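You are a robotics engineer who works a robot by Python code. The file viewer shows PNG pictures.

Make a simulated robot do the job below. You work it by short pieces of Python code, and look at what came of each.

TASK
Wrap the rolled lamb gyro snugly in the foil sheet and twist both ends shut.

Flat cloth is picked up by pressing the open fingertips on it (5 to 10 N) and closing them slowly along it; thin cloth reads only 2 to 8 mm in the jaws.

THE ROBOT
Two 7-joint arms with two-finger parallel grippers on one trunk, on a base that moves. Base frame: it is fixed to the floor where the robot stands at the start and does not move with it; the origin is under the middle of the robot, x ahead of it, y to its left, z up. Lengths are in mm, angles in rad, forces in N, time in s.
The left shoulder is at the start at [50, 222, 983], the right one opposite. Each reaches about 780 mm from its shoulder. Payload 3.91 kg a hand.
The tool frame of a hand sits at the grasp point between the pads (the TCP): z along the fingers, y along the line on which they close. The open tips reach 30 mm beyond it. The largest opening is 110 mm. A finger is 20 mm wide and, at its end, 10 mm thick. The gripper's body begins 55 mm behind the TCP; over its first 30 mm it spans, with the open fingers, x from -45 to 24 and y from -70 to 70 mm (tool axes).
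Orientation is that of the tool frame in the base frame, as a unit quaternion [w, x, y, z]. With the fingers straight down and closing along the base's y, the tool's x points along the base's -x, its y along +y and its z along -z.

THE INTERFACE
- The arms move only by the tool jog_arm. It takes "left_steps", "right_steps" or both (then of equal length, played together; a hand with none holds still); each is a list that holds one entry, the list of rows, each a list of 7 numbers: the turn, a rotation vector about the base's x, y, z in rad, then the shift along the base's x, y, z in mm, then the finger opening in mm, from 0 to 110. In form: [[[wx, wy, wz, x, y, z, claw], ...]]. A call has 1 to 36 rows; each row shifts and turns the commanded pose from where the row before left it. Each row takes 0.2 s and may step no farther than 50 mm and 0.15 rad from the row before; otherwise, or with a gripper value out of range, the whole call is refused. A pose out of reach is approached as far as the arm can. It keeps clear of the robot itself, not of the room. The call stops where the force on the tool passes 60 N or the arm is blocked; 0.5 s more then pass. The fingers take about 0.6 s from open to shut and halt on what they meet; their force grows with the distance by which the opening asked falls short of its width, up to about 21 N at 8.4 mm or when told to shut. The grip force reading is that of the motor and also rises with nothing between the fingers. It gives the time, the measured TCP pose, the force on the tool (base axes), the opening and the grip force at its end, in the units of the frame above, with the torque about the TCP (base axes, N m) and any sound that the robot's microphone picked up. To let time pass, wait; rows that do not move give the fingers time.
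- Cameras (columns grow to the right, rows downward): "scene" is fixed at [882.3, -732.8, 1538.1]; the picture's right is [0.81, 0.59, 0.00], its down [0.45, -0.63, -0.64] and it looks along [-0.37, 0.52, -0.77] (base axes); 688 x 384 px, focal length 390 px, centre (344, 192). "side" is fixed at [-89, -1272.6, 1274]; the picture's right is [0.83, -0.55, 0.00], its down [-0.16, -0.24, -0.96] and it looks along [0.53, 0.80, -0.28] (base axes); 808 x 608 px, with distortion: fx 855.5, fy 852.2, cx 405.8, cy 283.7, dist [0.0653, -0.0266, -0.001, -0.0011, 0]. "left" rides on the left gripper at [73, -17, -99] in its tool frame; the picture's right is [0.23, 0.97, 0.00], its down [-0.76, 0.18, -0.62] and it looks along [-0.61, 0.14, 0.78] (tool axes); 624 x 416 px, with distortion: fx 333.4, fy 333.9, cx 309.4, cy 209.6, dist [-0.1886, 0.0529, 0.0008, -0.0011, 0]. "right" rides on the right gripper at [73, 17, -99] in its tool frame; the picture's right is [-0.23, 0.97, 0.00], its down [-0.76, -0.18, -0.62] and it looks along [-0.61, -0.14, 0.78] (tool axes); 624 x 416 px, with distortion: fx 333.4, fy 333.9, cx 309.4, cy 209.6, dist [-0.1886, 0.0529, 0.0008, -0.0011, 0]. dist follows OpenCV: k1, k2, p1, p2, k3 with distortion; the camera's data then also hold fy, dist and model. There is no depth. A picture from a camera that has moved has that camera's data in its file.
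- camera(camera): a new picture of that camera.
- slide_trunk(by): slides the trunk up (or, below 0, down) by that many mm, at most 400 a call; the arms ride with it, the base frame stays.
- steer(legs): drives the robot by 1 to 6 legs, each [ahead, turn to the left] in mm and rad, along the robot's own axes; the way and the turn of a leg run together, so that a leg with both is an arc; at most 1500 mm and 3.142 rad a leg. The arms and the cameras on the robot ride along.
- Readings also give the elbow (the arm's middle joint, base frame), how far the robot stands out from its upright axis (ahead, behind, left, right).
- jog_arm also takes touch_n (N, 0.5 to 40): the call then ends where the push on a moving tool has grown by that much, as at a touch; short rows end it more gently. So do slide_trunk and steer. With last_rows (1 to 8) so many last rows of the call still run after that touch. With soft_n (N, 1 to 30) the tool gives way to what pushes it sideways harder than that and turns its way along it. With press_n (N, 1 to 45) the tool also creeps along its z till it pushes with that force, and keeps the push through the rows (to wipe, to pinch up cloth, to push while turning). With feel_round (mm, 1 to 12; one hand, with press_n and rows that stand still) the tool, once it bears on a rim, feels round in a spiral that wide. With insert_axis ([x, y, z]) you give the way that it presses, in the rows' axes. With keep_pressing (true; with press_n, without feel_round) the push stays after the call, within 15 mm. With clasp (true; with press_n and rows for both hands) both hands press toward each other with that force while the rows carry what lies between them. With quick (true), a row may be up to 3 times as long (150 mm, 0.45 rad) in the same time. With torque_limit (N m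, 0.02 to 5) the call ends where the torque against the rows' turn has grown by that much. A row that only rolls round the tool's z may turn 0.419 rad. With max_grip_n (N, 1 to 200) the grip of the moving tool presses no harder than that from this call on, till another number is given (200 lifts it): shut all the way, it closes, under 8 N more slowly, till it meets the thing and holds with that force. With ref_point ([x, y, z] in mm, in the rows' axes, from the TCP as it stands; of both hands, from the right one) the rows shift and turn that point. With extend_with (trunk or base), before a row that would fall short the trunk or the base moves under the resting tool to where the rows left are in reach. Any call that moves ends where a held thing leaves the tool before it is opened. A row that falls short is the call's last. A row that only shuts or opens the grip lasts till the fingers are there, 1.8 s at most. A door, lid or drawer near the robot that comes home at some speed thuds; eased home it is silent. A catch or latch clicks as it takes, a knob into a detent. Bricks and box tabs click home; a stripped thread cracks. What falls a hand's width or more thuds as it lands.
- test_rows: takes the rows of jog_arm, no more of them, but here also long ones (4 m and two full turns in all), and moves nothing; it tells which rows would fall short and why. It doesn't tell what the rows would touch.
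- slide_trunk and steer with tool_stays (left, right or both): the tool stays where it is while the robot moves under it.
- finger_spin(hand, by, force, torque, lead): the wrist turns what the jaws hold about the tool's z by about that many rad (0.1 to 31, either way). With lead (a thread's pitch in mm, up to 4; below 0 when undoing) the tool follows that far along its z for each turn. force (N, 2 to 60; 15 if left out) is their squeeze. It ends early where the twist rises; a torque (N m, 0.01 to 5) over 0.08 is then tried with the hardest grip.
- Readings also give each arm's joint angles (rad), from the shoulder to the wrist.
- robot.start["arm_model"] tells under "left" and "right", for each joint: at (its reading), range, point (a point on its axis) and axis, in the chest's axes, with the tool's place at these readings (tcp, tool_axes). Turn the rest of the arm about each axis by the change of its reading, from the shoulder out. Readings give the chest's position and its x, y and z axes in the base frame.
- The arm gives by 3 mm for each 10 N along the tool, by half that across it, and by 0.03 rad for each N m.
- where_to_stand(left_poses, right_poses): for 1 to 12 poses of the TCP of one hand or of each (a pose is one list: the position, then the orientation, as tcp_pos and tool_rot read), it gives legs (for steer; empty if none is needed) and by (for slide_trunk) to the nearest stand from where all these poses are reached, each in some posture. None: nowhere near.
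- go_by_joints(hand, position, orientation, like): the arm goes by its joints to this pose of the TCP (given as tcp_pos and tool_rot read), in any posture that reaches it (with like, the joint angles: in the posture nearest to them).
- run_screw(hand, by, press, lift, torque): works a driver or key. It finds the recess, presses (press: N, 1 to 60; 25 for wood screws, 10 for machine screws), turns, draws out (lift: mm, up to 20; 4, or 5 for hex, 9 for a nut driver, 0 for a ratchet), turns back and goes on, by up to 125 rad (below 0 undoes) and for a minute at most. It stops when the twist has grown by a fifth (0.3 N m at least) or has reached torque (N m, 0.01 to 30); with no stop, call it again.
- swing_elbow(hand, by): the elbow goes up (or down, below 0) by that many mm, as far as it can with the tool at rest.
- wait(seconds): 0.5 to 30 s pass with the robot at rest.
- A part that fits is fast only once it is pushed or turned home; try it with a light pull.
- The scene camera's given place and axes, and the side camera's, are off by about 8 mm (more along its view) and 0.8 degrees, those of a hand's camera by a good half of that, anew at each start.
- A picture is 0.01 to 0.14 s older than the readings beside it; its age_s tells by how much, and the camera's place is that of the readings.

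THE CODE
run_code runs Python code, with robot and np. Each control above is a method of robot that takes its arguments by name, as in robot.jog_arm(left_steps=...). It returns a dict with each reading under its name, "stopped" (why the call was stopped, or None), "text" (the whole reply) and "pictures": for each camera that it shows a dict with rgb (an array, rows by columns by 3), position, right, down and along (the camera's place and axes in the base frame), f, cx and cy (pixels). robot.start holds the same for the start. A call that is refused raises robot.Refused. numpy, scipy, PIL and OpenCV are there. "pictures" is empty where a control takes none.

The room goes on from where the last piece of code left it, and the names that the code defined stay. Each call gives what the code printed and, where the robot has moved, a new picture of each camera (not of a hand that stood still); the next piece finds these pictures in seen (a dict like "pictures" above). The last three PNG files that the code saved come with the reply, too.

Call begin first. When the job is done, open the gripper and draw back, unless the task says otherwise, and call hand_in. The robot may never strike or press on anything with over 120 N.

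Request:
begin()

```text
The code runs in /workdir/runs/start0.
time: 0.0
left_tcp_pos: [471.6, 151.8, 1007.9]
left_tool_rot: [0.0, 0.0, 1.0, -0.001]
left_force: [-0.4, -0.2, 0.8]
left_torque: [-0.01, -0.04, 0.01]
left_finger_gap: 109.7
left_grip_force: 0.1
left_joint angles: [1.888, 0.51, -1.325, 1.374, 1.785, -2.011, 0.948]
left_elbow: [303.3, 350.5, 1069.7]
right_tcp_pos: [203.9, -426.0, 999.4]
right_tool_rot: [0.0, 0.001, 1.0, 0.0]
right_force: [0.2, -0.5, 0.2]
right_torque: [0.0, -0.01, -0.04]
right_finger_gap: 109.8
right_grip_force: 0.2
right_joint angles: [2.159, -0.297, 1.257, 2.087, -2.302, -1.667, -1.922]
right_elbow: [287.7, -153.8, 1149.4]
trunk travel left (down, up): [-225.0, 257.0]
robot x, y, heading: [-2.1, 0.7, -0.003]
stands out: [519.0, 293.0, 420.0, 497.0]
chest position: [0.5, 0.4, 983.7]
chest axes: [[1.0, 0.0, 0.0], [0.0, 1.0, 0.0], [0.0, 0.0, 1.0]]
at 0 s; pictures: scene, right, left, side
```

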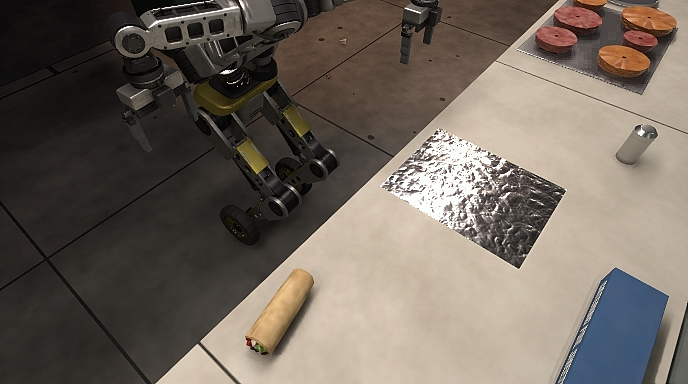

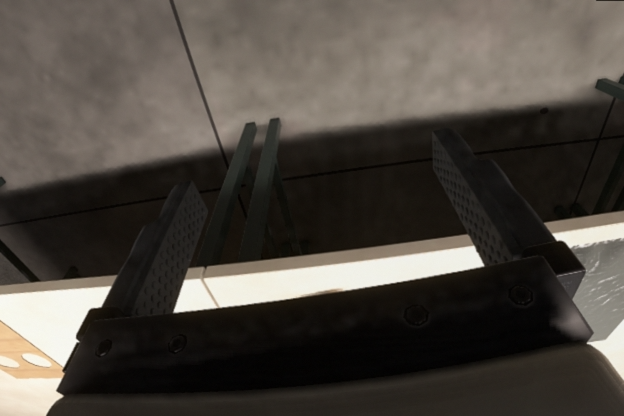

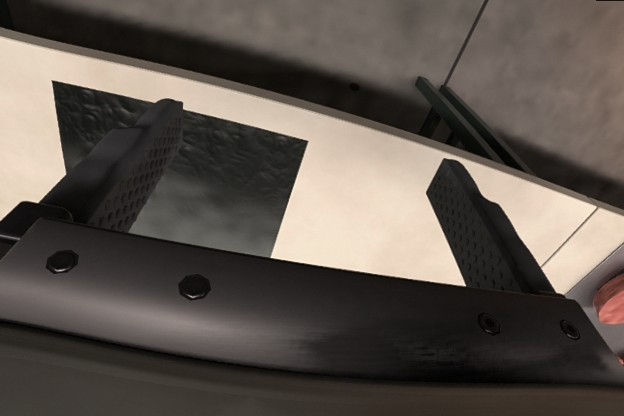

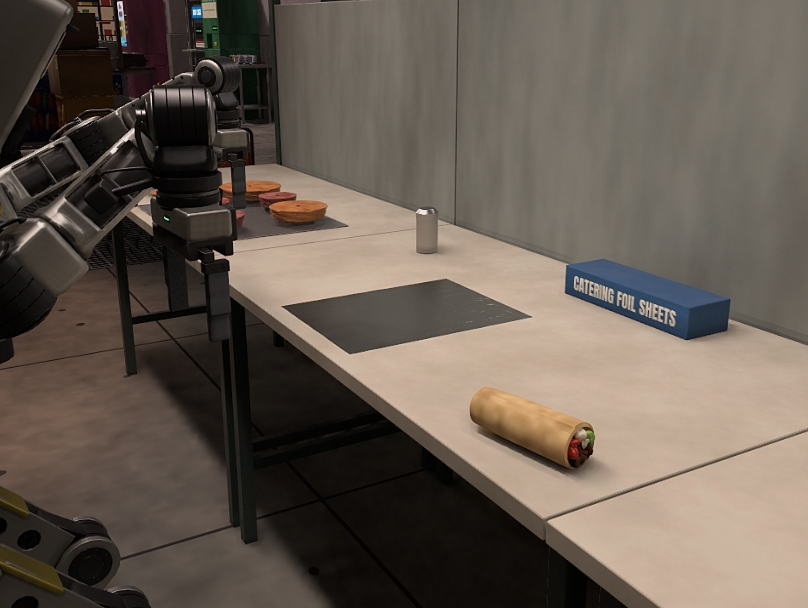

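```python
import numpy as np, json
from PIL import Image
s=robot.start
for k,v in s.items():
    if k not in('pictures',): print(k, v if k!='text' else '')
for c,p in s['pictures'].items():
    print(c,{k:(v if k!='rgb' else v.shape) for k,v in p.items()})
Image.fromarray(s['pictures']['scene']['rgb']).resize((1376,768),Image.LANCZOS).save('a.png')
Image.fromarray(s['pictures']['side']['rgb']).crop((200,150,808,550)).resize((1520,1000),Image.LANCZOS).save('b.png')
```

```text
stopped None
text 
time 0.0
left_tcp_pos [471.6, 151.8, 1007.9]
left_tool_rot [0.0, 0.0, 1.0, -0.001]
left_force [-0.4, -0.2, 0.8]
left_torque [-0.01, -0.04, 0.01]
left_finger_gap 109.7
left_grip_force 0.1
left_joint angles [1.888, 0.51, -1.325, 1.374, 1.785, -2.011, 0.948]
left_elbow [303.3, 350.5, 1069.7]
right_tcp_pos [203.9, -426.0, 999.4]
right_tool_rot [0.0, 0.001, 1.0, 0.0]
right_force [0.2, -0.5, 0.2]
right_torque [0.0, -0.01, -0.04]
right_finger_gap 109.8
right_grip_force 0.2
right_joint angles [2.159, -0.297, 1.257, 2.087, -2.302, -1.667, -1.922]
right_elbow [287.7, -153.8, 1149.4]
trunk travel left (down, up) [-225.0, 257.0]
robot x, y, heading [-2.1, 0.7, -0.003]
stands out [519.0, 293.0, 420.0, 497.0]
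chest position [0.5, 0.4, 983.7]
chest axes [[1.0, 0.0, 0.0], [0.0, 1.0, 0.0], [0.0, 0.0, 1.0]]
arm_model {'left': {'at': [1.8888, 0.50964, -1.32488, 1.37305, 1.78617, -2.0101, 0.94736], 'range': [[-1.15192, 2.96706], [-0.40143, 2.56563], [-2.56563, 2.56563], [0.03491, 2.51327], [-2.86234, 2.86234], [-2.00713, 2.00713], [-3.00197, 3.00197]], 'point': [[50.0, 157.8, 0.0], [50.0, 222.2, 0.0], [124.0, 265.8, 24.4], [304.2, 350.5, 88.8], [367.8, 295.7, 131.9], [471.3, 151.9, 215.2], [471.3, 151.9, 160.2]], 'axis': [[0.0, -1.0, 0.0], [-0.3126, 0.0, 0.9499], [-0.8292, -0.4878, -0.2729], [0.416, -0.2125, -0.8842], [-0.5289, 0.7344, -0.4254], [-0.8115, -0.5843, 0.0002], [0.0001, 0.0002, 1.0]], 'slides': [False, False, False, False, False, False, False], 'tcp': [471.3, 151.8, 25.2], 'tool_axes': [[-1.0, -0.0006, 0.0001], [-0.0006, 1.0, -0.0002], [-0.0001, -0.0002, -1.0]]}, 'right': {'at': [2.1595, -0.29636, 1.25629, 2.08689, -2.30226, -1.66627, -1.92091], 'range': [[-1.15192, 2.96706], [-0.40143, 2.56563], [-2.56563, 2.56563], [0.03491, 2.51327], [-2.86234, 2.86234], [-2.00713, 2.00713], [-3.00197, 3.00197]], 'point': [[50.0, -157.8, 0.0], [50.0, -222.2, 0.0], [121.0, -196.2, 47.4], [287.9, -153.5, 166.3], [270.9, -243.6, 188.4], [204.1, -426.8, 207.2], [204.1, -426.8, 152.2]], 'axis': [[0.0, -1.0, 0.0], [0.5553, 0.0, -0.8316], [0.7954, 0.292, 0.5311], [0.6032, -0.2959, -0.7407], [-0.3411, -0.9351, 0.0958], [-0.9394, 0.3427, -0.0001], [-0.0001, -0.0005, -1.0]], 'slides': [False, False, False, False, False, False, False], 'tcp': [204.1, -426.8, 17.2], 'tool_axes': [[-1.0, -0.0004, 0.0001], [-0.0004, 1.0, -0.0005], [-0.0001, -0.0005, -1.0]]}}
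scene {'position': array([ 882.3, -732.8, 1538.1]), 'right': array([0.8102, 0.5862, 0.    ]), 'down': array([ 0.4524, -0.6252, -0.636 ]), 'along': array([-0.3728,  0.5153, -0.7717]), 'f': 390.3, 'cx': 344.0, 'cy': 192.0, 'age_s': 0.04, 'rgb': (384, 688, 3)}
right {'position': array([ 131.3, -408.9, 1099.8]), 'right': array([2.266e-01, 9.740e-01, 3.000e-04]), 'down': array([ 0.7629, -0.1776,  0.6216]), 'along': array([ 0.6055, -0.1407, -0.7833]), 'f': 333.4, 'cx': 309.4, 'cy': 209.6, 'fy': 333.9, 'dist': array([-0.1886,  0.0529,  0.0008, -0.0011,  0.    ]), 'model': 'radial', 'age_s': 0.035, 'rgb': (416, 624, 3)}
left {'position': array([ 398.5,  136. , 1109.3]), 'right': array([-2.272e-01,  9.738e-01,  1.000e-04]), 'down': array([0.7615, 0.1776, 0.6234]), 'along': array([ 0.6071,  0.1417, -0.7819]), 'f': 333.4, 'cx': 309.4, 'cy': 209.6, 'fy': 333.9, 'dist': array([-0.1886,  0.0529,  0.0008, -0.0011,  0.    ]), 'model': 'radial', 'age_s': 0.032, 'rgb': (416, 624, 3)}
side {'position': array([  -89. , -1272.6,  1274. ]), 'right': array([ 0.8347, -0.5507,  0.    ]), 'down': array([-0.1552, -0.2352, -0.9595]), 'along': array([ 0.5284,  0.8009, -0.2818]), 'f': 855.5, 'cx': 405.8, 'cy': 283.7, 'fy': 852.2, 'dist': array([ 0.0653, -0.0266, -0.001 , -0.0011,  0.    ]), 'model': 'radial', 'age_s': 0.062, 'rgb': (608, 808, 3)}
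at 0 s; pictures: a.png, b.png
```

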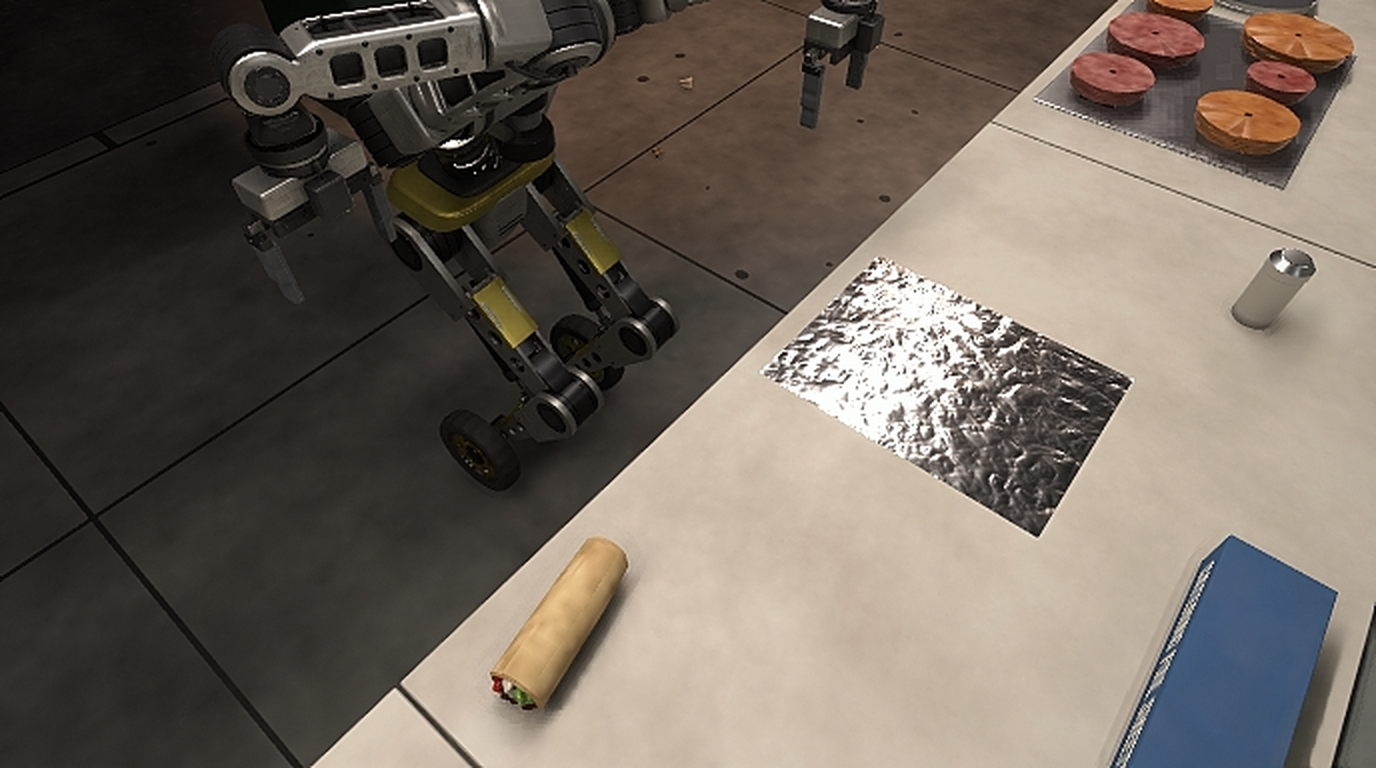

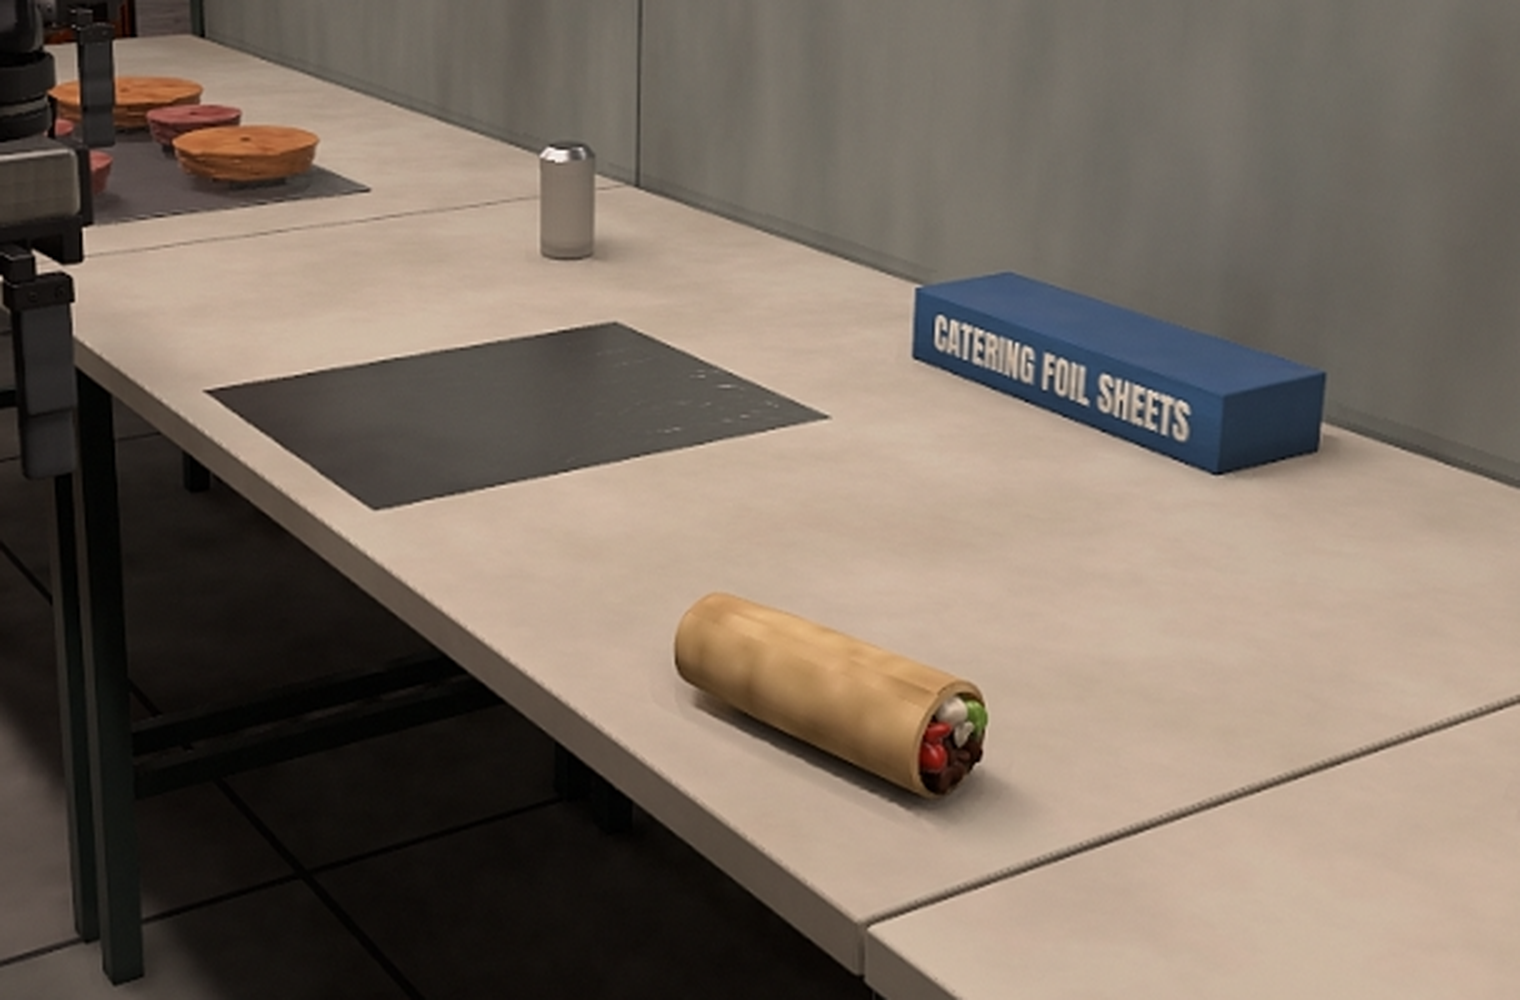

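```python
import cv2
from scipy.spatial.transform import Rotation as Rot
def KD(p):
    K=np.array([[p['f'],0,p['cx']],[0,p.get('fy',p['f']),p['cy']],[0,0,1.]])
    D=np.array(p.get('dist',np.zeros(5)),float)
    return K,D
def ray(p,uv):
    K,D=KD(p)
    n=cv2.undistortPointsIter(np.array([[uv]],float),K,D,None,None,(3,50,1e-9))[0,0]
    d=n[0]*np.array(p['right'])+n[1]*np.array(p['down'])+np.array(p['along'])
    return np.array(p['position'],float),d/np.linalg.norm(d)
def onz(p,uv,z):
    o,d=ray(p,uv); return o+d*(z-o[2])/d[2]
def proj(p,X):
    K,D=KD(p); X=np.atleast_2d(X)-np.array(p['position'])
    R=np.array([p['right'],p['down'],p['along']])
    c=X@R.T
    return cv2.projectPoints(c.astype(float),np.zeros(3),np.zeros(3),K,D)[0][:,0]
def tri(obs):
    A=np.zeros((3,3));b=np.zeros(3);rs=[]
    for p,uv in obs:
        o,d=ray(p,uv);M=np.eye(3)-np.outer(d,d);A+=M;b+=M@o;rs.append((o,M))
    X=np.linalg.solve(A,b)
    return X.round(1),[round(float(np.linalg.norm(M@(X-o))),1) for o,M in rs]
P=s['pictures']
sd=lambda u,v:(200+u/2.5,150+v/2.5)
sc=lambda u,v:(u/2,v/2)
pts={'NL':(sc(878,256),sd(205,390),(308,141)),'NR':(sc(761,373),sd(376,510),(52,81)),'FR':(sc(1039,536),sd(831,417),None),'FL':(sc(1134,381),sd(617,322),None),
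'seam':(sc(397,686),sd(864,922),None),'gyroR':(sc(514,692),sd(953,740),None)}
for k,(a,b,c) in pts.items():
    print(k,tri([(P['scene'],a),(P['side'],b)]), tri([(P['scene'],a),(P['side'],b),(P['left'],c)]) if c else '')
```

```text
NL (array([583.3, 167.7, 759.4]), [10.0, 10.0]) (array([580.7, 174.1, 754.5]), [10.8, 11.0, 6.3])
NR (array([ 564.7, -131.2,  760.3]), [10.7, 10.7]) (array([ 561.1, -131.2,  758.5]), [11.8, 10.7, 6.4])
FR (array([ 945.5, -149.9,  760.5]), [11.8, 11.8]) 
FL (array([966.2, 148.7, 757.4]), [12.8, 12.8]) 
seam (array([ 494.2, -681.6,  764.5]), [11.8, 11.8]) 
gyroR (array([ 602.5, -623. ,  795.7]), [11.7, 11.7])
at 0 s; pictures: none, as the robot has not moved
```

```python
for uv in [(608,555),(514,688)]: print(onz(P['scene'],sc(*uv),788).round())
for uv in [(705,640),(950,738)]: print(onz(P['side'],sd(*uv),788).round())
for uv in [(397,686),(994,123),(700,400)]: print('edge',onz(P['scene'],sc(*uv),758).round())
for uv in [(864,922),(80,340)]: print('edge',onz(P['side'],sd(*uv),758).round())
for uv in [(0,28),(598,206),(52,81),(308,141)]: print('edge',onz(P['left'],uv,758).round())
print('shaker',tri([(P['scene'],sc(1252,312)),(P['side'],sd(567,252))]))
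print('box',tri([(P['scene'],sc(1231,536)),(P['side'],sd(917,288))]))
```

```text
[ 589. -471.  788.]
[ 605. -629.  788.]
[ 584. -440.  788.]
[ 613. -596.  788.]
edge [ 499. -691.  758.]
edge [594. 599. 758.]
edge [ 533. -224.  758.]
edge [ 499. -660.  758.]
edge [562. 382. 758.]
edge [ 505. -176.  758.]
edge [562. 634. 758.]
edge [ 554. -131.  758.]
edge [572. 175. 758.]
shaker (array([1064.9,  369.9,  760.4]), [10.7, 10.7])
box (array([1100.8,  -75.2,  819.6]), [13.2, 13.2])
at 0 s; pictures: none, as the robot has not moved
```

```python
from scipy.optimize import least_squares
AM=s['arm_model']
ST=dict(s)
def upd(r):
    for k,v in r.items():
        if k not in('pictures','text'): ST[k]=v
    return r
def q2R(q): return Rot.from_quat([q[1],q[2],q[3],q[0]]).as_matrix()
def R2q(R):
    q=Rot.from_matrix(R).as_quat(); return [float(q[3]),float(q[0]),float(q[1]),float(q[2])]
def pose(h): return np.array(ST[h+'_tcp_pos'],float),q2R(ST[h+'_tool_rot'])
def fk_chest(h,q,full=False):
    m=AM[h];R=np.eye(3);t=np.zeros(3);pts=[]
    for i in range(7):
        a=np.array(m['axis'][i]);a=a/np.linalg.norm(a);p=np.array(m['point'][i])
        pts.append(R@p+t)
        Ri=Rot.from_rotvec(a*(q[i]-m['at'][i])).as_matrix()
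        t=t+R@(p-Ri@p);R=R@Ri
    out=(R@np.array(m['tcp'])+t, R@np.array(m['tool_axes']).T)
    return out+(pts,) if full else out
def chest(): return np.array(ST['chest position'],float),np.array(ST['chest axes'],float).T
def ik(h,p,R,q0,ch=None,w=0.02):
    c,C=ch or chest(); pc=C.T@(np.array(p)-c);Rc=C.T@R
    rg=np.array(AM[h]['range']);lo=rg[:,0]+0.03;hi=rg[:,1]-0.03
    q0=np.clip(q0,lo+1e-3,hi-1e-3)
    def f(q):
        a,B=fk_chest(h,q)
        return np.r_[(a-pc)/100,Rot.from_matrix(B@Rc.T).as_rotvec(),w*(q-q0)]
    r=least_squares(f,q0,bounds=(lo,hi))
    e=f(r.x);return r.x,np.linalg.norm(e[:3])*100,np.linalg.norm(e[3:6])
def show(r,hs=('left','right')):
    upd(r)
    print('t',ST['time'],'stopped',r.get('stopped'))
    for h in hs:
        print(' ',h,ST[h+'_tcp_pos'],ST[h+'_tool_rot'],'F',ST[h+'_force'],'T',ST[h+'_torque'],'gap',ST[h+'_finger_gap'],'gf',ST[h+'_grip_force'],'q',ST[h+'_joint angles'])
    return r
RD=np.array([[-1,0,0],[0,1,0],[0,0,-1.]])
def Rx(a): return Rot.from_rotvec([a,0,0]).as_matrix()
def Ry(a): return Rot.from_rotvec([0,a,0]).as_matrix()
def Rz(a): return Rot.from_rotvec([0,0,a]).as_matrix()
for h in('left','right'):
    print(np.round(fk_chest(h,np.zeros(7),True)[2]),fk_chest(h,np.zeros(7)))
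r=robot.steer(legs=[[150,-0.056]]);show(r);print(r['text'])
```

```text
[[  50.  158.    0.]
 [  50.  222.    0.]
 [  50.  222.  -89.]
 [  70.  222. -298.]
 [  50.  222. -390.]
 [  50.  222. -586.]
 [  50.  222. -641.]] (array([  49.97678146,  222.08380856, -775.59781251]), array([[-1.00000018e+00,  1.33039615e-04,  4.06546336e-06],
       [ 1.33019493e-04,  1.00000019e+00, -2.86172591e-05],
       [-4.18927063e-06, -2.86767230e-05, -1.00000002e+00]]))
[[  50. -158.    0.]
 [  50. -222.    0.]
 [  50. -222.  -89.]
 [  70. -222. -298.]
 [  50. -222. -390.]
 [  50. -222. -586.]
 [  50. -222. -641.]] (array([  50.00424628, -222.21982008, -775.68340144]), array([[-1.00000007e+00, -1.56022747e-04,  6.55904386e-05],
       [-1.56078778e-04,  1.00000019e+00, -9.19293345e-05],
       [-6.57760868e-05, -9.19795741e-05, -1.00000012e+00]]))
t 1.6 stopped None
  left [628.9, 120.1, 1009.6] [0.0, 0.029, 1.0, -0.001] F [0.6, 0.2, 0.6] T [-0.01, 0.01, -0.04] gap 109.7 gf 0.2 q [1.888, 0.51, -1.325, 1.374, 1.785, -2.011, 0.948]
  right [328.1, -442.9, 1000.3] [-0.001, 0.028, 1.0, 0.0] F [-0.6, -0.4, -0.8] T [0.0, 0.03, 0.01] gap 109.8 gf 0.2 q [2.159, -0.297, 1.257, 2.087, -2.302, -1.667, -1.922]
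time: 1.6
left_tcp_pos: [628.9, 120.1, 1009.6]
left_tool_rot: [0.0, 0.029, 1.0, -0.001]
left_force: [0.6, 0.2, 0.6]
left_torque: [-0.01, 0.01, -0.04]
left_finger_gap: 109.7
left_grip_force: 0.2
left_joint angles: [1.888, 0.51, -1.325, 1.374, 1.785, -2.011, 0.948]
left_elbow: [473.5, 326.2, 1071.5]
right_tcp_pos: [328.1, -442.9, 1000.3]
right_tool_rot: [-0.001, 0.028, 1.0, 0.0]
right_force: [-0.6, -0.4, -0.8]
right_torque: [0.0, 0.03, 0.01]
right_finger_gap: 109.8
right_grip_force: 0.2
right_joint angles: [2.159, -0.297, 1.257, 2.087, -2.302, -1.667, -1.922]
right_elbow: [430.2, -174.6, 1147.1]
trunk travel left (down, up): [-225.0, 257.0]
robot x, y, heading: [152.2, -5.6, -0.053]
stands out: [519.0, 293.0, 420.0, 497.0]
chest position: [149.0, -4.5, 982.7]
chest axes: [[0.9983, -0.0577, -0.0002], [0.0577, 0.9983, 0.0], [0.0002, 0.0, 1.0]]
at 2 s; pictures: scene, right, left, side
```

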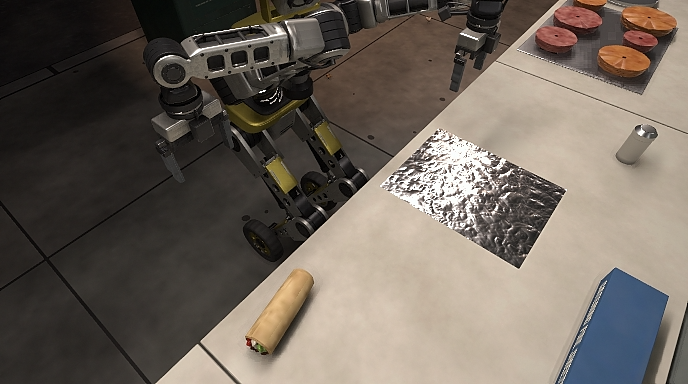

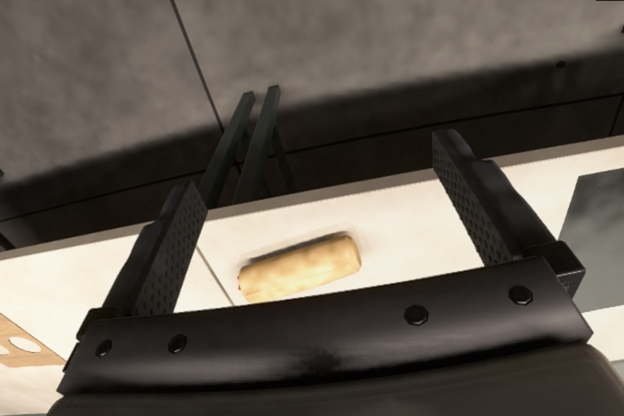

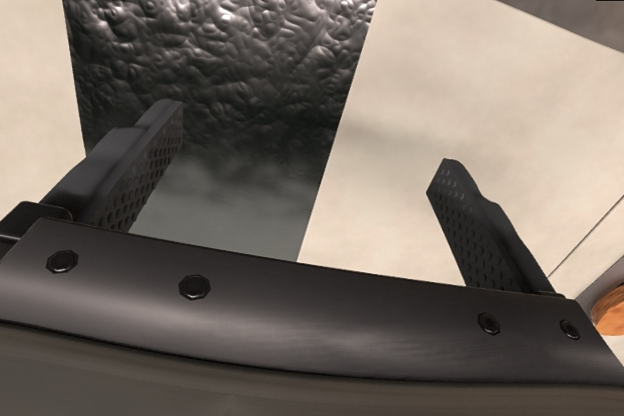

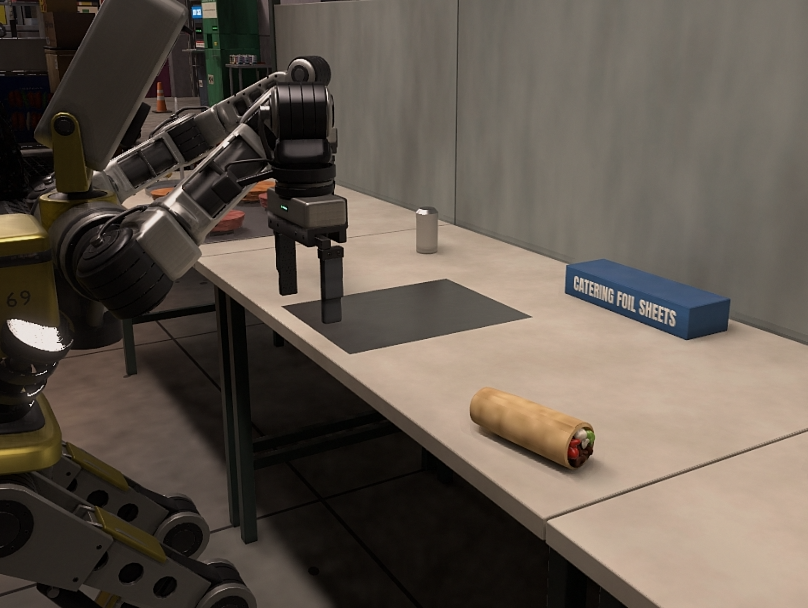

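```python
H0=-0.058
RH=Rz(H0)
rng=np.random.default_rng(0)
def margin(h,q):
    rg=np.array(AM[h]['range']);return float(np.min(np.minimum(q-rg[:,0],rg[:,1]-q)))
def elbow(h,q,ch=None):
    c,C=ch or chest();return c+C@fk_chest(h,q,True)[2][3]
def allik(h,p,R,ch=None,n=25):
    rg=np.array(AM[h]['range']);out=[]
    for i in range(n):
        q0=rg[:,0]+(rg[:,1]-rg[:,0])*(0.15+0.7*rng.random(7))
        q,e,er=ik(h,p,R,q0,ch,w=0.002)
        if e<2 and er<0.02: out.append(q)
    out.sort(key=lambda q:-margin(h,q));return out
ch=(np.array([210,-8,1060.]),RH)
for nm,h,p,R in [('r gyro','right',[598,-535,790],Rz(np.pi/2+.13)@RD),('r foil','right',[650,0,790],RH@Rz(np.pi/2)@RD),('l foil','left',[650,90,790],RH@Rz(-np.pi/2)@RD)]:
    print(nm)
    for q in allik(h,p,R,ch)[:7]: print('  ',q.round(2),round(margin(h,q),2),elbow(h,q,ch).round())
```

```text
r gyro
   [ 1.33  1.34 -1.54  1.42 -1.6   1.36  1.47] 0.64 [ 316. -522. 1040.]
   [ 0.7   1.25 -0.71  1.42  1.33 -1.55 -1.7 ] 0.45 [ 310. -516.  990.]
   [1.72 0.03 2.04 1.42 1.33 1.14 0.02] 0.43 [ 540. -277. 1097.]
   [1.85 0.11 2.2  1.42 1.13 1.   0.08] 0.37 [ 530. -297. 1129.]
   [ 1.85  1.3  -2.2   1.42 -1.44  1.22  1.46] 0.36 [ 326. -520. 1075.]
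   [ 1.32 -0.05  1.52  1.42  1.83  1.57  0.02] 0.35 [ 535. -253.  986.]
   [ 0.53  1.15 -0.4   1.42  1.19 -1.67 -1.74] 0.34 [ 312. -506.  958.]
r foil
   [ 1.42  0.12 -1.65  1.41  1.44 -1.46 -0.27] 0.52 [ 540. -265. 1015.]
   [ 1.59  0.09 -1.86  1.41  1.64 -1.29 -0.26] 0.49 [ 544. -257. 1059.]
   [ 1.32  0.12 -1.5   1.41  1.32 -1.57 -0.29] 0.44 [ 534. -264.  986.]
   [ 1.84 -0.04 -2.21  1.41 -1.14  1.01  2.8 ] 0.2 [ 537. -222. 1127.]
   [ 1.84 -0.04 -2.21  1.41 -1.14  1.01  2.8 ] 0.2 [ 538. -222. 1126.]
   [ 1.23  0.11 -1.39  1.41 -1.93  1.65  2.83] 0.17 [ 528. -261.  964.]
   [ 1.35  0.12 -1.55  1.41 -1.79  1.53  2.86] 0.14 [ 536. -265.  995.]
l foil
   [ 1.45  0.61 -1.68  1.76  1.44 -1.42 -0.41] 0.59 [ 534.  350. 1027.]
   [ 1.4   0.61 -1.62  1.76  1.41 -1.46 -0.41] 0.55 [ 532.  351. 1016.]
   [ 1.14  0.59 -1.29  1.76  1.23 -1.67 -0.47] 0.34 [518. 346. 958.]
   [ 1.16  0.59 -1.31  1.76 -1.9   1.65  2.68] 0.32 [520. 347. 962.]
   [ 1.12  0.58 -1.26  1.76  1.21 -1.69 -0.47] 0.32 [517. 345. 953.]
   [ 0.88  0.47 -0.93  1.76 -2.15  1.91  2.55] 0.1 [496. 319. 895.]
   [ 0.83  0.44 -0.86  1.76  0.94 -1.95 -0.62] 0.05 [491. 311. 884.]
at 2 s; pictures: none, as the robot has not moved
```

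```python
PICS=[dict(P),dict(seen)]
show(robot.slide_trunk(by=75))
show(robot.steer(legs=[[50,0]]))
Rg=Rz(np.pi/2+.13)@RD
show(robot.go_by_joints(hand='right',position=[598,-500,950],orientation=R2q(Rg),like=[1.5,1.25,-1.4,1.42,1.5,-1.7,-1.5]))
show(robot.go_by_joints(hand='left',position=[640,110,990],orientation=R2q(RH@Rz(-np.pi/2)@RD),like=[1.8,0.6,-1.7,1.7,1.6,-1.7,-0.4]))
print(ST['chest position'],ST['robot x, y, heading'])
```

```text
t 3.0 stopped None
  left [629.8, 120.4, 1082.5] [0.0, 0.028, 1.0, -0.001] F [-0.6, -0.1, -0.4] T [0.0, 0.01, -0.02] gap 109.7 gf 0.1 q [1.892, 0.506, -1.321, 1.367, 1.785, -2.016, 0.946]
  right [329.6, -442.6, 1074.6] [-0.001, 0.028, 1.0, 0.0] F [0.1, 0.0, -0.4] T [-0.04, 0.02, -0.02] gap 109.8 gf 0.0 q [2.162, -0.297, 1.253, 2.08, -2.307, -1.67, -1.918]
t 4.2 stopped None
  left [678.3, 116.1, 1082.0] [0.0, 0.029, 1.0, -0.001] F [0.0, -1.1, 0.1] T [-0.03, -0.01, 0.0] gap 109.7 gf 0.0 q [1.892, 0.506, -1.321, 1.367, 1.787, -2.016, 0.946]
  right [377.5, -445.2, 1076.0] [-0.001, 0.028, 1.0, 0.0] F [0.4, 0.2, 0.3] T [-0.01, 0.01, 0.0] gap 109.8 gf 0.0 q [2.164, -0.295, 1.253, 2.08, -2.307, -1.67, -1.918]
t 12.8 stopped None
  left [680.2, 117.8, 1083.8] [0.0, 0.029, 1.0, -0.001] F [0.7, 0.2, 0.3] T [0.01, 0.04, 0.0] gap 109.7 gf 0.0 q [1.888, 0.511, -1.328, 1.379, 1.787, -2.005, 0.949]
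  right [598.4, -501.1, 950.6] [-0.001, 0.752, -0.659, 0.001] F [0.1, 0.7, 1.5] T [0.0, 0.02, -0.01] gap 109.8 gf 0.0 q [1.497, 1.286, -1.21, 1.489, 1.527, -1.857, -1.566]
t 15.0 stopped None
  left [639.9, 110.1, 989.6] [0.001, 0.728, 0.685, 0.0] F [0.6, 0.6, -0.4] T [-0.01, 0.01, 0.01] gap 109.7 gf 0.1 q [1.805, 0.653, -1.494, 1.74, 1.794, -1.752, -0.461]
  right [599.2, -499.3, 949.2] [-0.001, 0.752, -0.659, 0.001] F [-0.1, -0.3, 0.7] T [0.01, -0.07, 0.01] gap 109.8 gf 0.0 q [1.489, 1.288, -1.213, 1.494, 1.525, -1.845, -1.564]
[199.3, -7.8, 1063.6] [200.8, -10.1, -0.061]
at 15 s; pictures: scene, right, left, side
```

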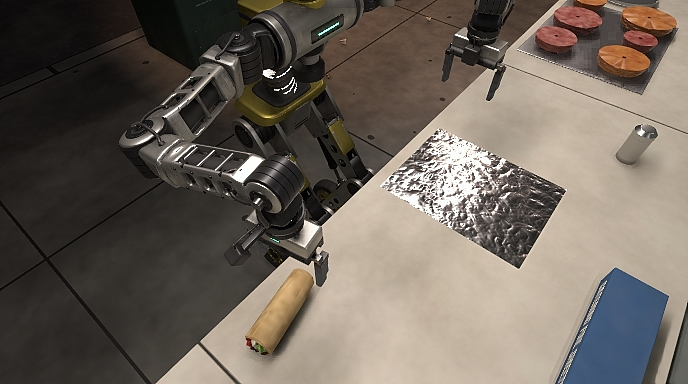

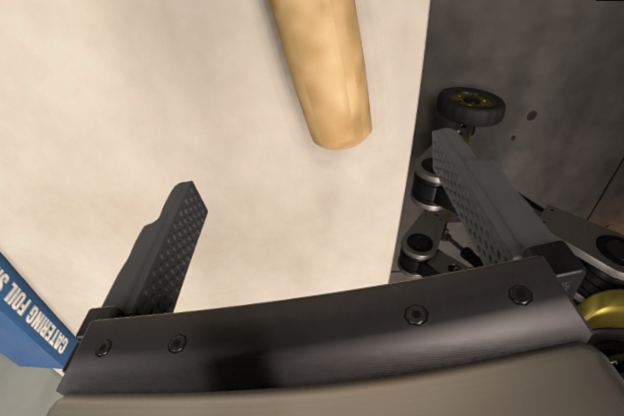

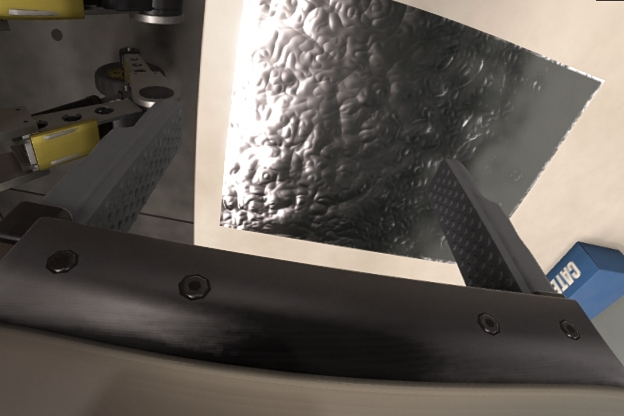

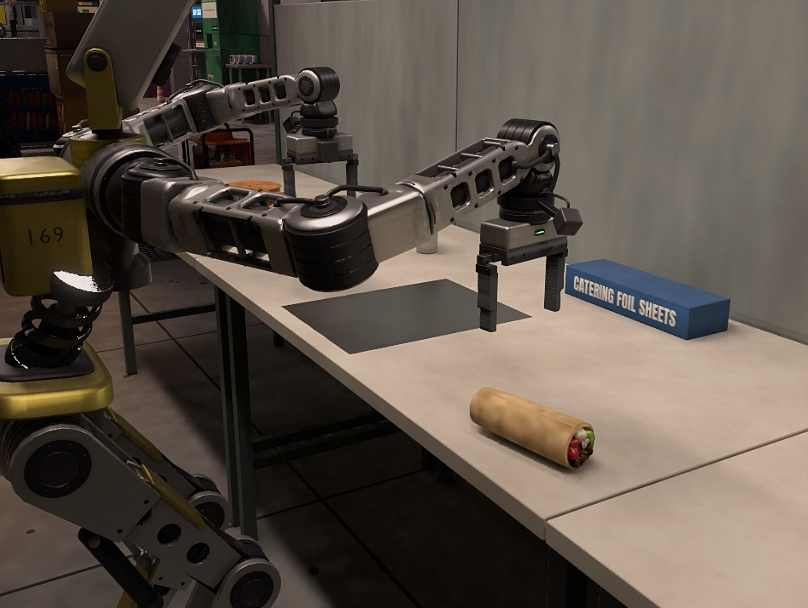

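```python
GAP={'left':110.,'right':110.}
def rows_to(p0,R0,p1,R1,g0,g1,n):
    dv=Rot.from_matrix(R1@R0.T).as_rotvec()/n;dp=(np.array(p1,float)-p0)/n
    return [[*map(float,dv),*map(float,dp),float(g0+(g1-g0)*(i+1)/n)] for i in range(n)]
def nrows(p0,R0,p1,R1,v,w):
    return max(1,int(np.ceil(np.linalg.norm(np.array(p1)-p0)/v)),int(np.ceil(Rot.from_matrix(R1@R0.T).magnitude()/w)))
def play(rows,quiet=False,**kw):
    n=len(next(iter(rows.values())));r=None
    for i in range(0,n,36):
        r=robot.jog_arm(**{h+'_steps':[x[i:i+36]] for h,x in rows.items()},**kw);upd(r)
        for h,x in rows.items(): GAP[h]=x[min(i+35,n-1)][6]
        if r.get('stopped'): break
    if not quiet or r.get('stopped'): show(r,tuple(rows))
    return r
def mv(v=30,w=0.1,n=None,quiet=False,left=None,right=None,**kw):
    T={}
    for h,t in(('left',left),('right',right)):
        if t is None: continue
        p0,R0=pose(h);p1=p0 if t[0] is None else np.array(t[0],float);R1=R0 if len(t)<2 or t[1] is None else t[1]
        g1=GAP[h] if len(t)<3 or t[2] is None else t[2]
        T[h]=(p0,R0,p1,R1,GAP[h],g1)
    n=n or max(nrows(*t[:4],v,w) for t in T.values())
    return play({h:rows_to(*t,n) for h,t in T.items()},quiet,**kw)
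def cam(c):
    r=robot.camera(camera=c);p=dict(r['pictures'][c])
    if c in('left','right'): p['tp'],p['tR']=pose(c)
    return p
def save(p,name,box=None,z=2,gamma=1):
    a=p['rgb'] if isinstance(p,dict) else p
    if gamma!=1: a=(255*(a/255.)**gamma).astype(np.uint8)
    im=Image.fromarray(a)
    if box: im=im.crop(box)
    im.resize((int(im.width*z),int(im.height*z)),Image.LANCZOS).save(name)
CAL=[]
CAL.append({'left':cam('left'),'right':cam('right')})
mv(right=([598,-600,950],),left=([720,200,1040],))
CAL.append({'left':cam('left'),'right':cam('right')})
save(CAL[1]['left'],'a.png');save(CAL[1]['right'],'b.png')
```

```text
t 16.4 stopped None
  left [720.7, 201.6, 1041.6] [0.001, 0.728, 0.685, -0.001] F [0.6, -0.1, -0.9] T [0.01, -0.02, 0.03] gap 109.7 gf 0.1 q [1.922, 0.672, -1.562, 1.302, 1.785, -1.859, -0.909]
  right [596.2, -599.8, 951.4] [-0.002, 0.752, -0.659, 0.0] F [0.0, -1.1, -0.9] T [0.0, 0.01, 0.02] gap 109.8 gf 0.0 q [1.527, 1.244, -1.196, 1.086, 1.401, -1.859, -1.946]
at 16 s; pictures: scene, right, left, side, a.png, b.png
```

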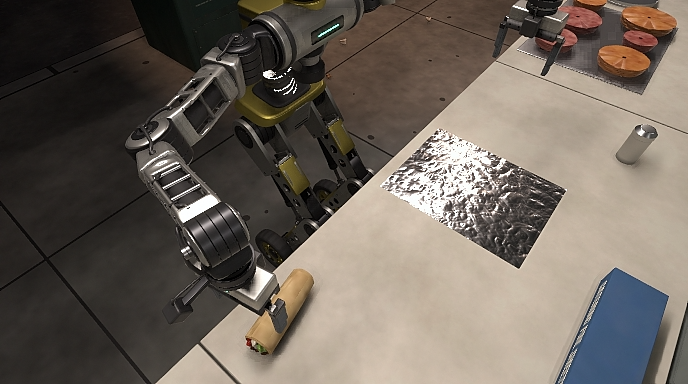

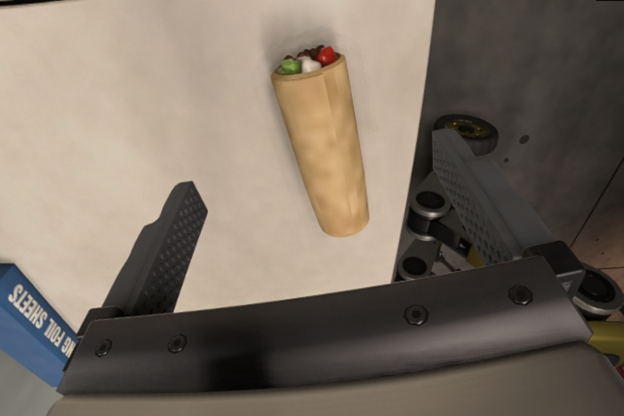

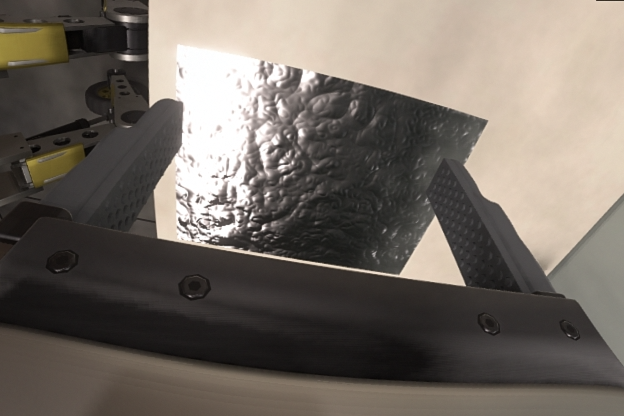

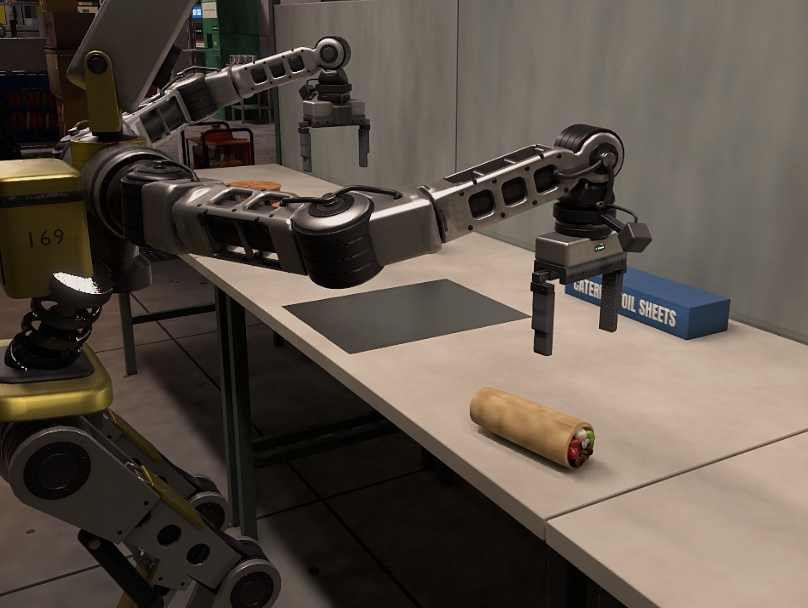

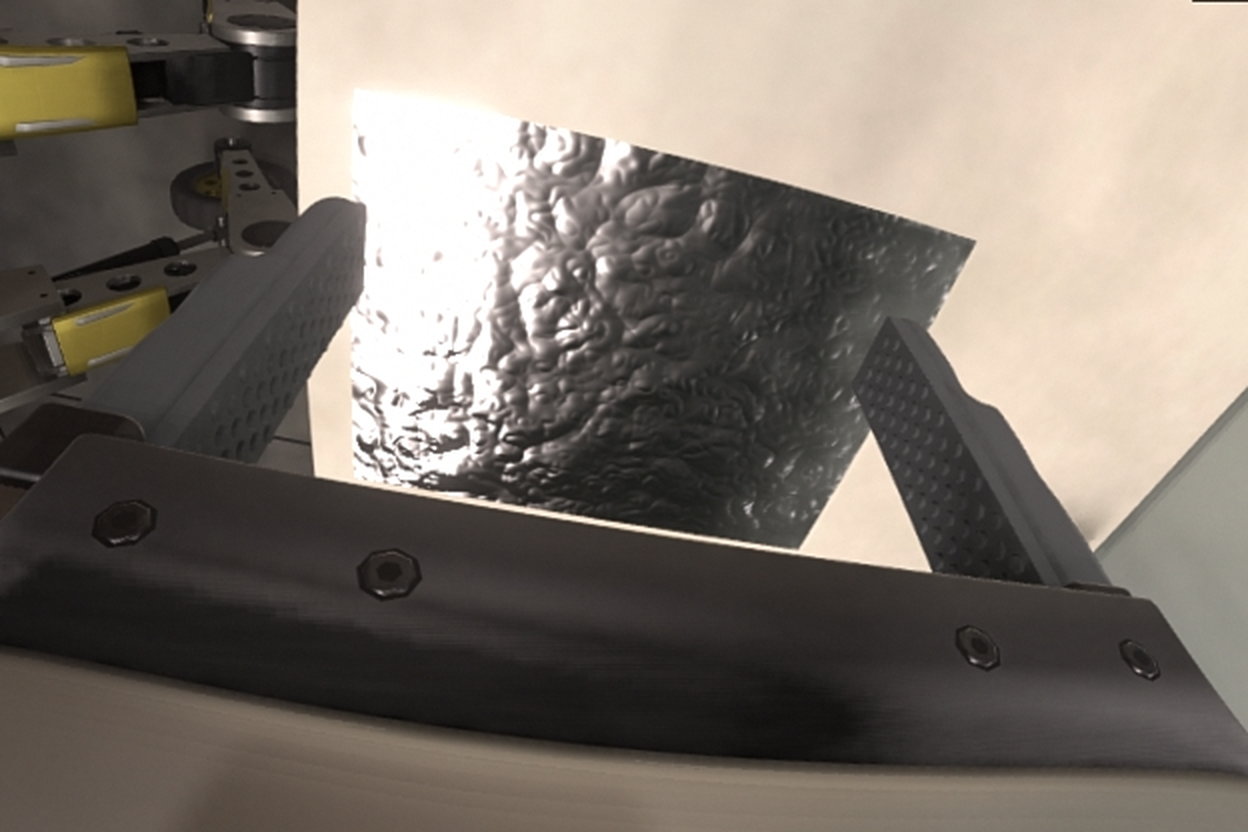

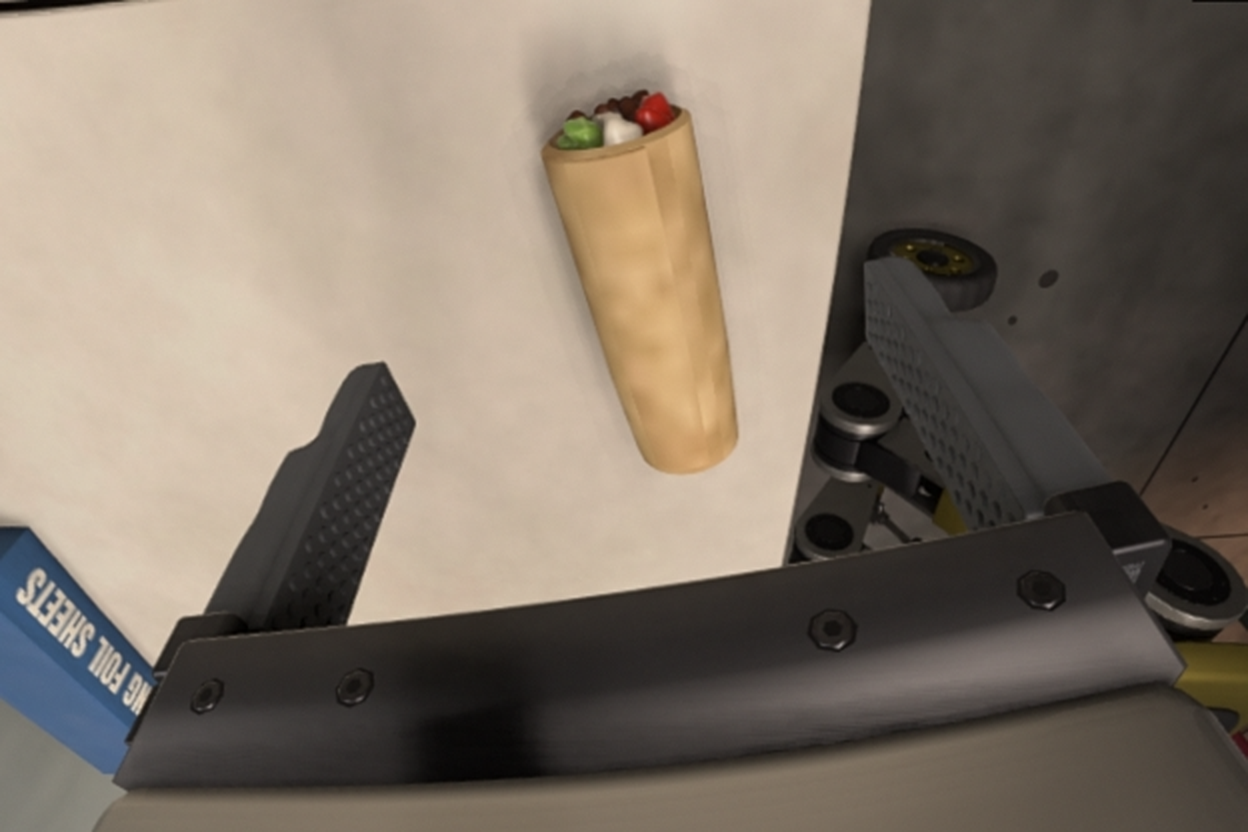

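```python
RR=RH@Rz(np.pi/2)@RD; RL=RH@Rz(-np.pi/2)@RD
mv(right=([690,-210,1020],RR),left=([640,260,900],RL),quiet=True)
CAL.append({'left':cam('left'),'right':cam('right')})
save(CAL[2]['left'],'a.png');save(CAL[2]['right'],'b.png')
mv(right=([640,-260,810],RR,0),left=([660,260,810],RL,0))
for h in('left','right'):
    p,R=pose(h)
    mv(**{h:(p+[0,0,-35],)},v=2,touch_n=3)
    show(robot.wait(seconds=0.5),(h,))
    mv(**{h:(p,)},quiet=True)
```

```text
t 21.8 stopped None
  left [661.9, 259.6, 808.9] [-0.004, 0.725, 0.689, 0.003] F [0.4, 0.3, 0.0] T [0.0, 0.0, 0.0] gap 0.0 gf 16.9 q [1.581, 1.021, -1.766, 1.749, 1.538, -1.395, -0.834]
  right [639.1, -259.4, 811.5] [0.001, -0.685, 0.729, 0.0] F [0.0, -0.1, -0.2] T [0.01, 0.03, -0.02] gap 0.3 gf 16.4 q [1.524, 0.859, -1.679, 1.742, 1.515, -1.433, -0.677]
t 24.7 stopped stopped in row 12 (left hand): the force on the tool changed by as much as was asked; the commanded pose now lies on the row's line, as far along as the tool got
  left [662.3, 259.3, 791.4] [-0.004, 0.725, 0.689, 0.003] F [0.1, 0.5, 0.6] T [-0.01, 0.02, 0.02] gap 0.0 gf 16.4 q [1.541, 1.011, -1.773, 1.735, 1.511, -1.356, -0.833]
t 25.2 stopped None
  left [662.3, 259.3, 791.4] [-0.004, 0.725, 0.689, 0.003] F [-0.8, 0.4, 1.4] T [0.01, -0.02, 0.0] gap 0.0 gf 16.1 q [1.541, 1.011, -1.773, 1.735, 1.511, -1.356, -0.833]
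t 29.3 stopped stopped in row 14 (right hand): the force on the tool changed by as much as was asked; the commanded pose now lies on the row's line, as far along as the tool got
  right [639.1, -258.7, 789.9] [0.001, -0.685, 0.729, -0.001] F [-0.7, -0.2, 0.2] T [0.0, 0.03, 0.03] gap 0.3 gf 16.6 q [1.48, 0.85, -1.691, 1.726, 1.48, -1.395, -0.675]
t 29.9 stopped None
  right [639.1, -258.7, 789.9] [0.001, -0.684, 0.73, -0.001] F [0.4, -0.6, 0.3] T [0.01, 0.01, -0.02] gap 0.3 gf 16.4 q [1.48, 0.85, -1.689, 1.728, 1.48, -1.393, -0.675]
at 30 s; pictures: scene, right, left, side, a.png, b.png
```

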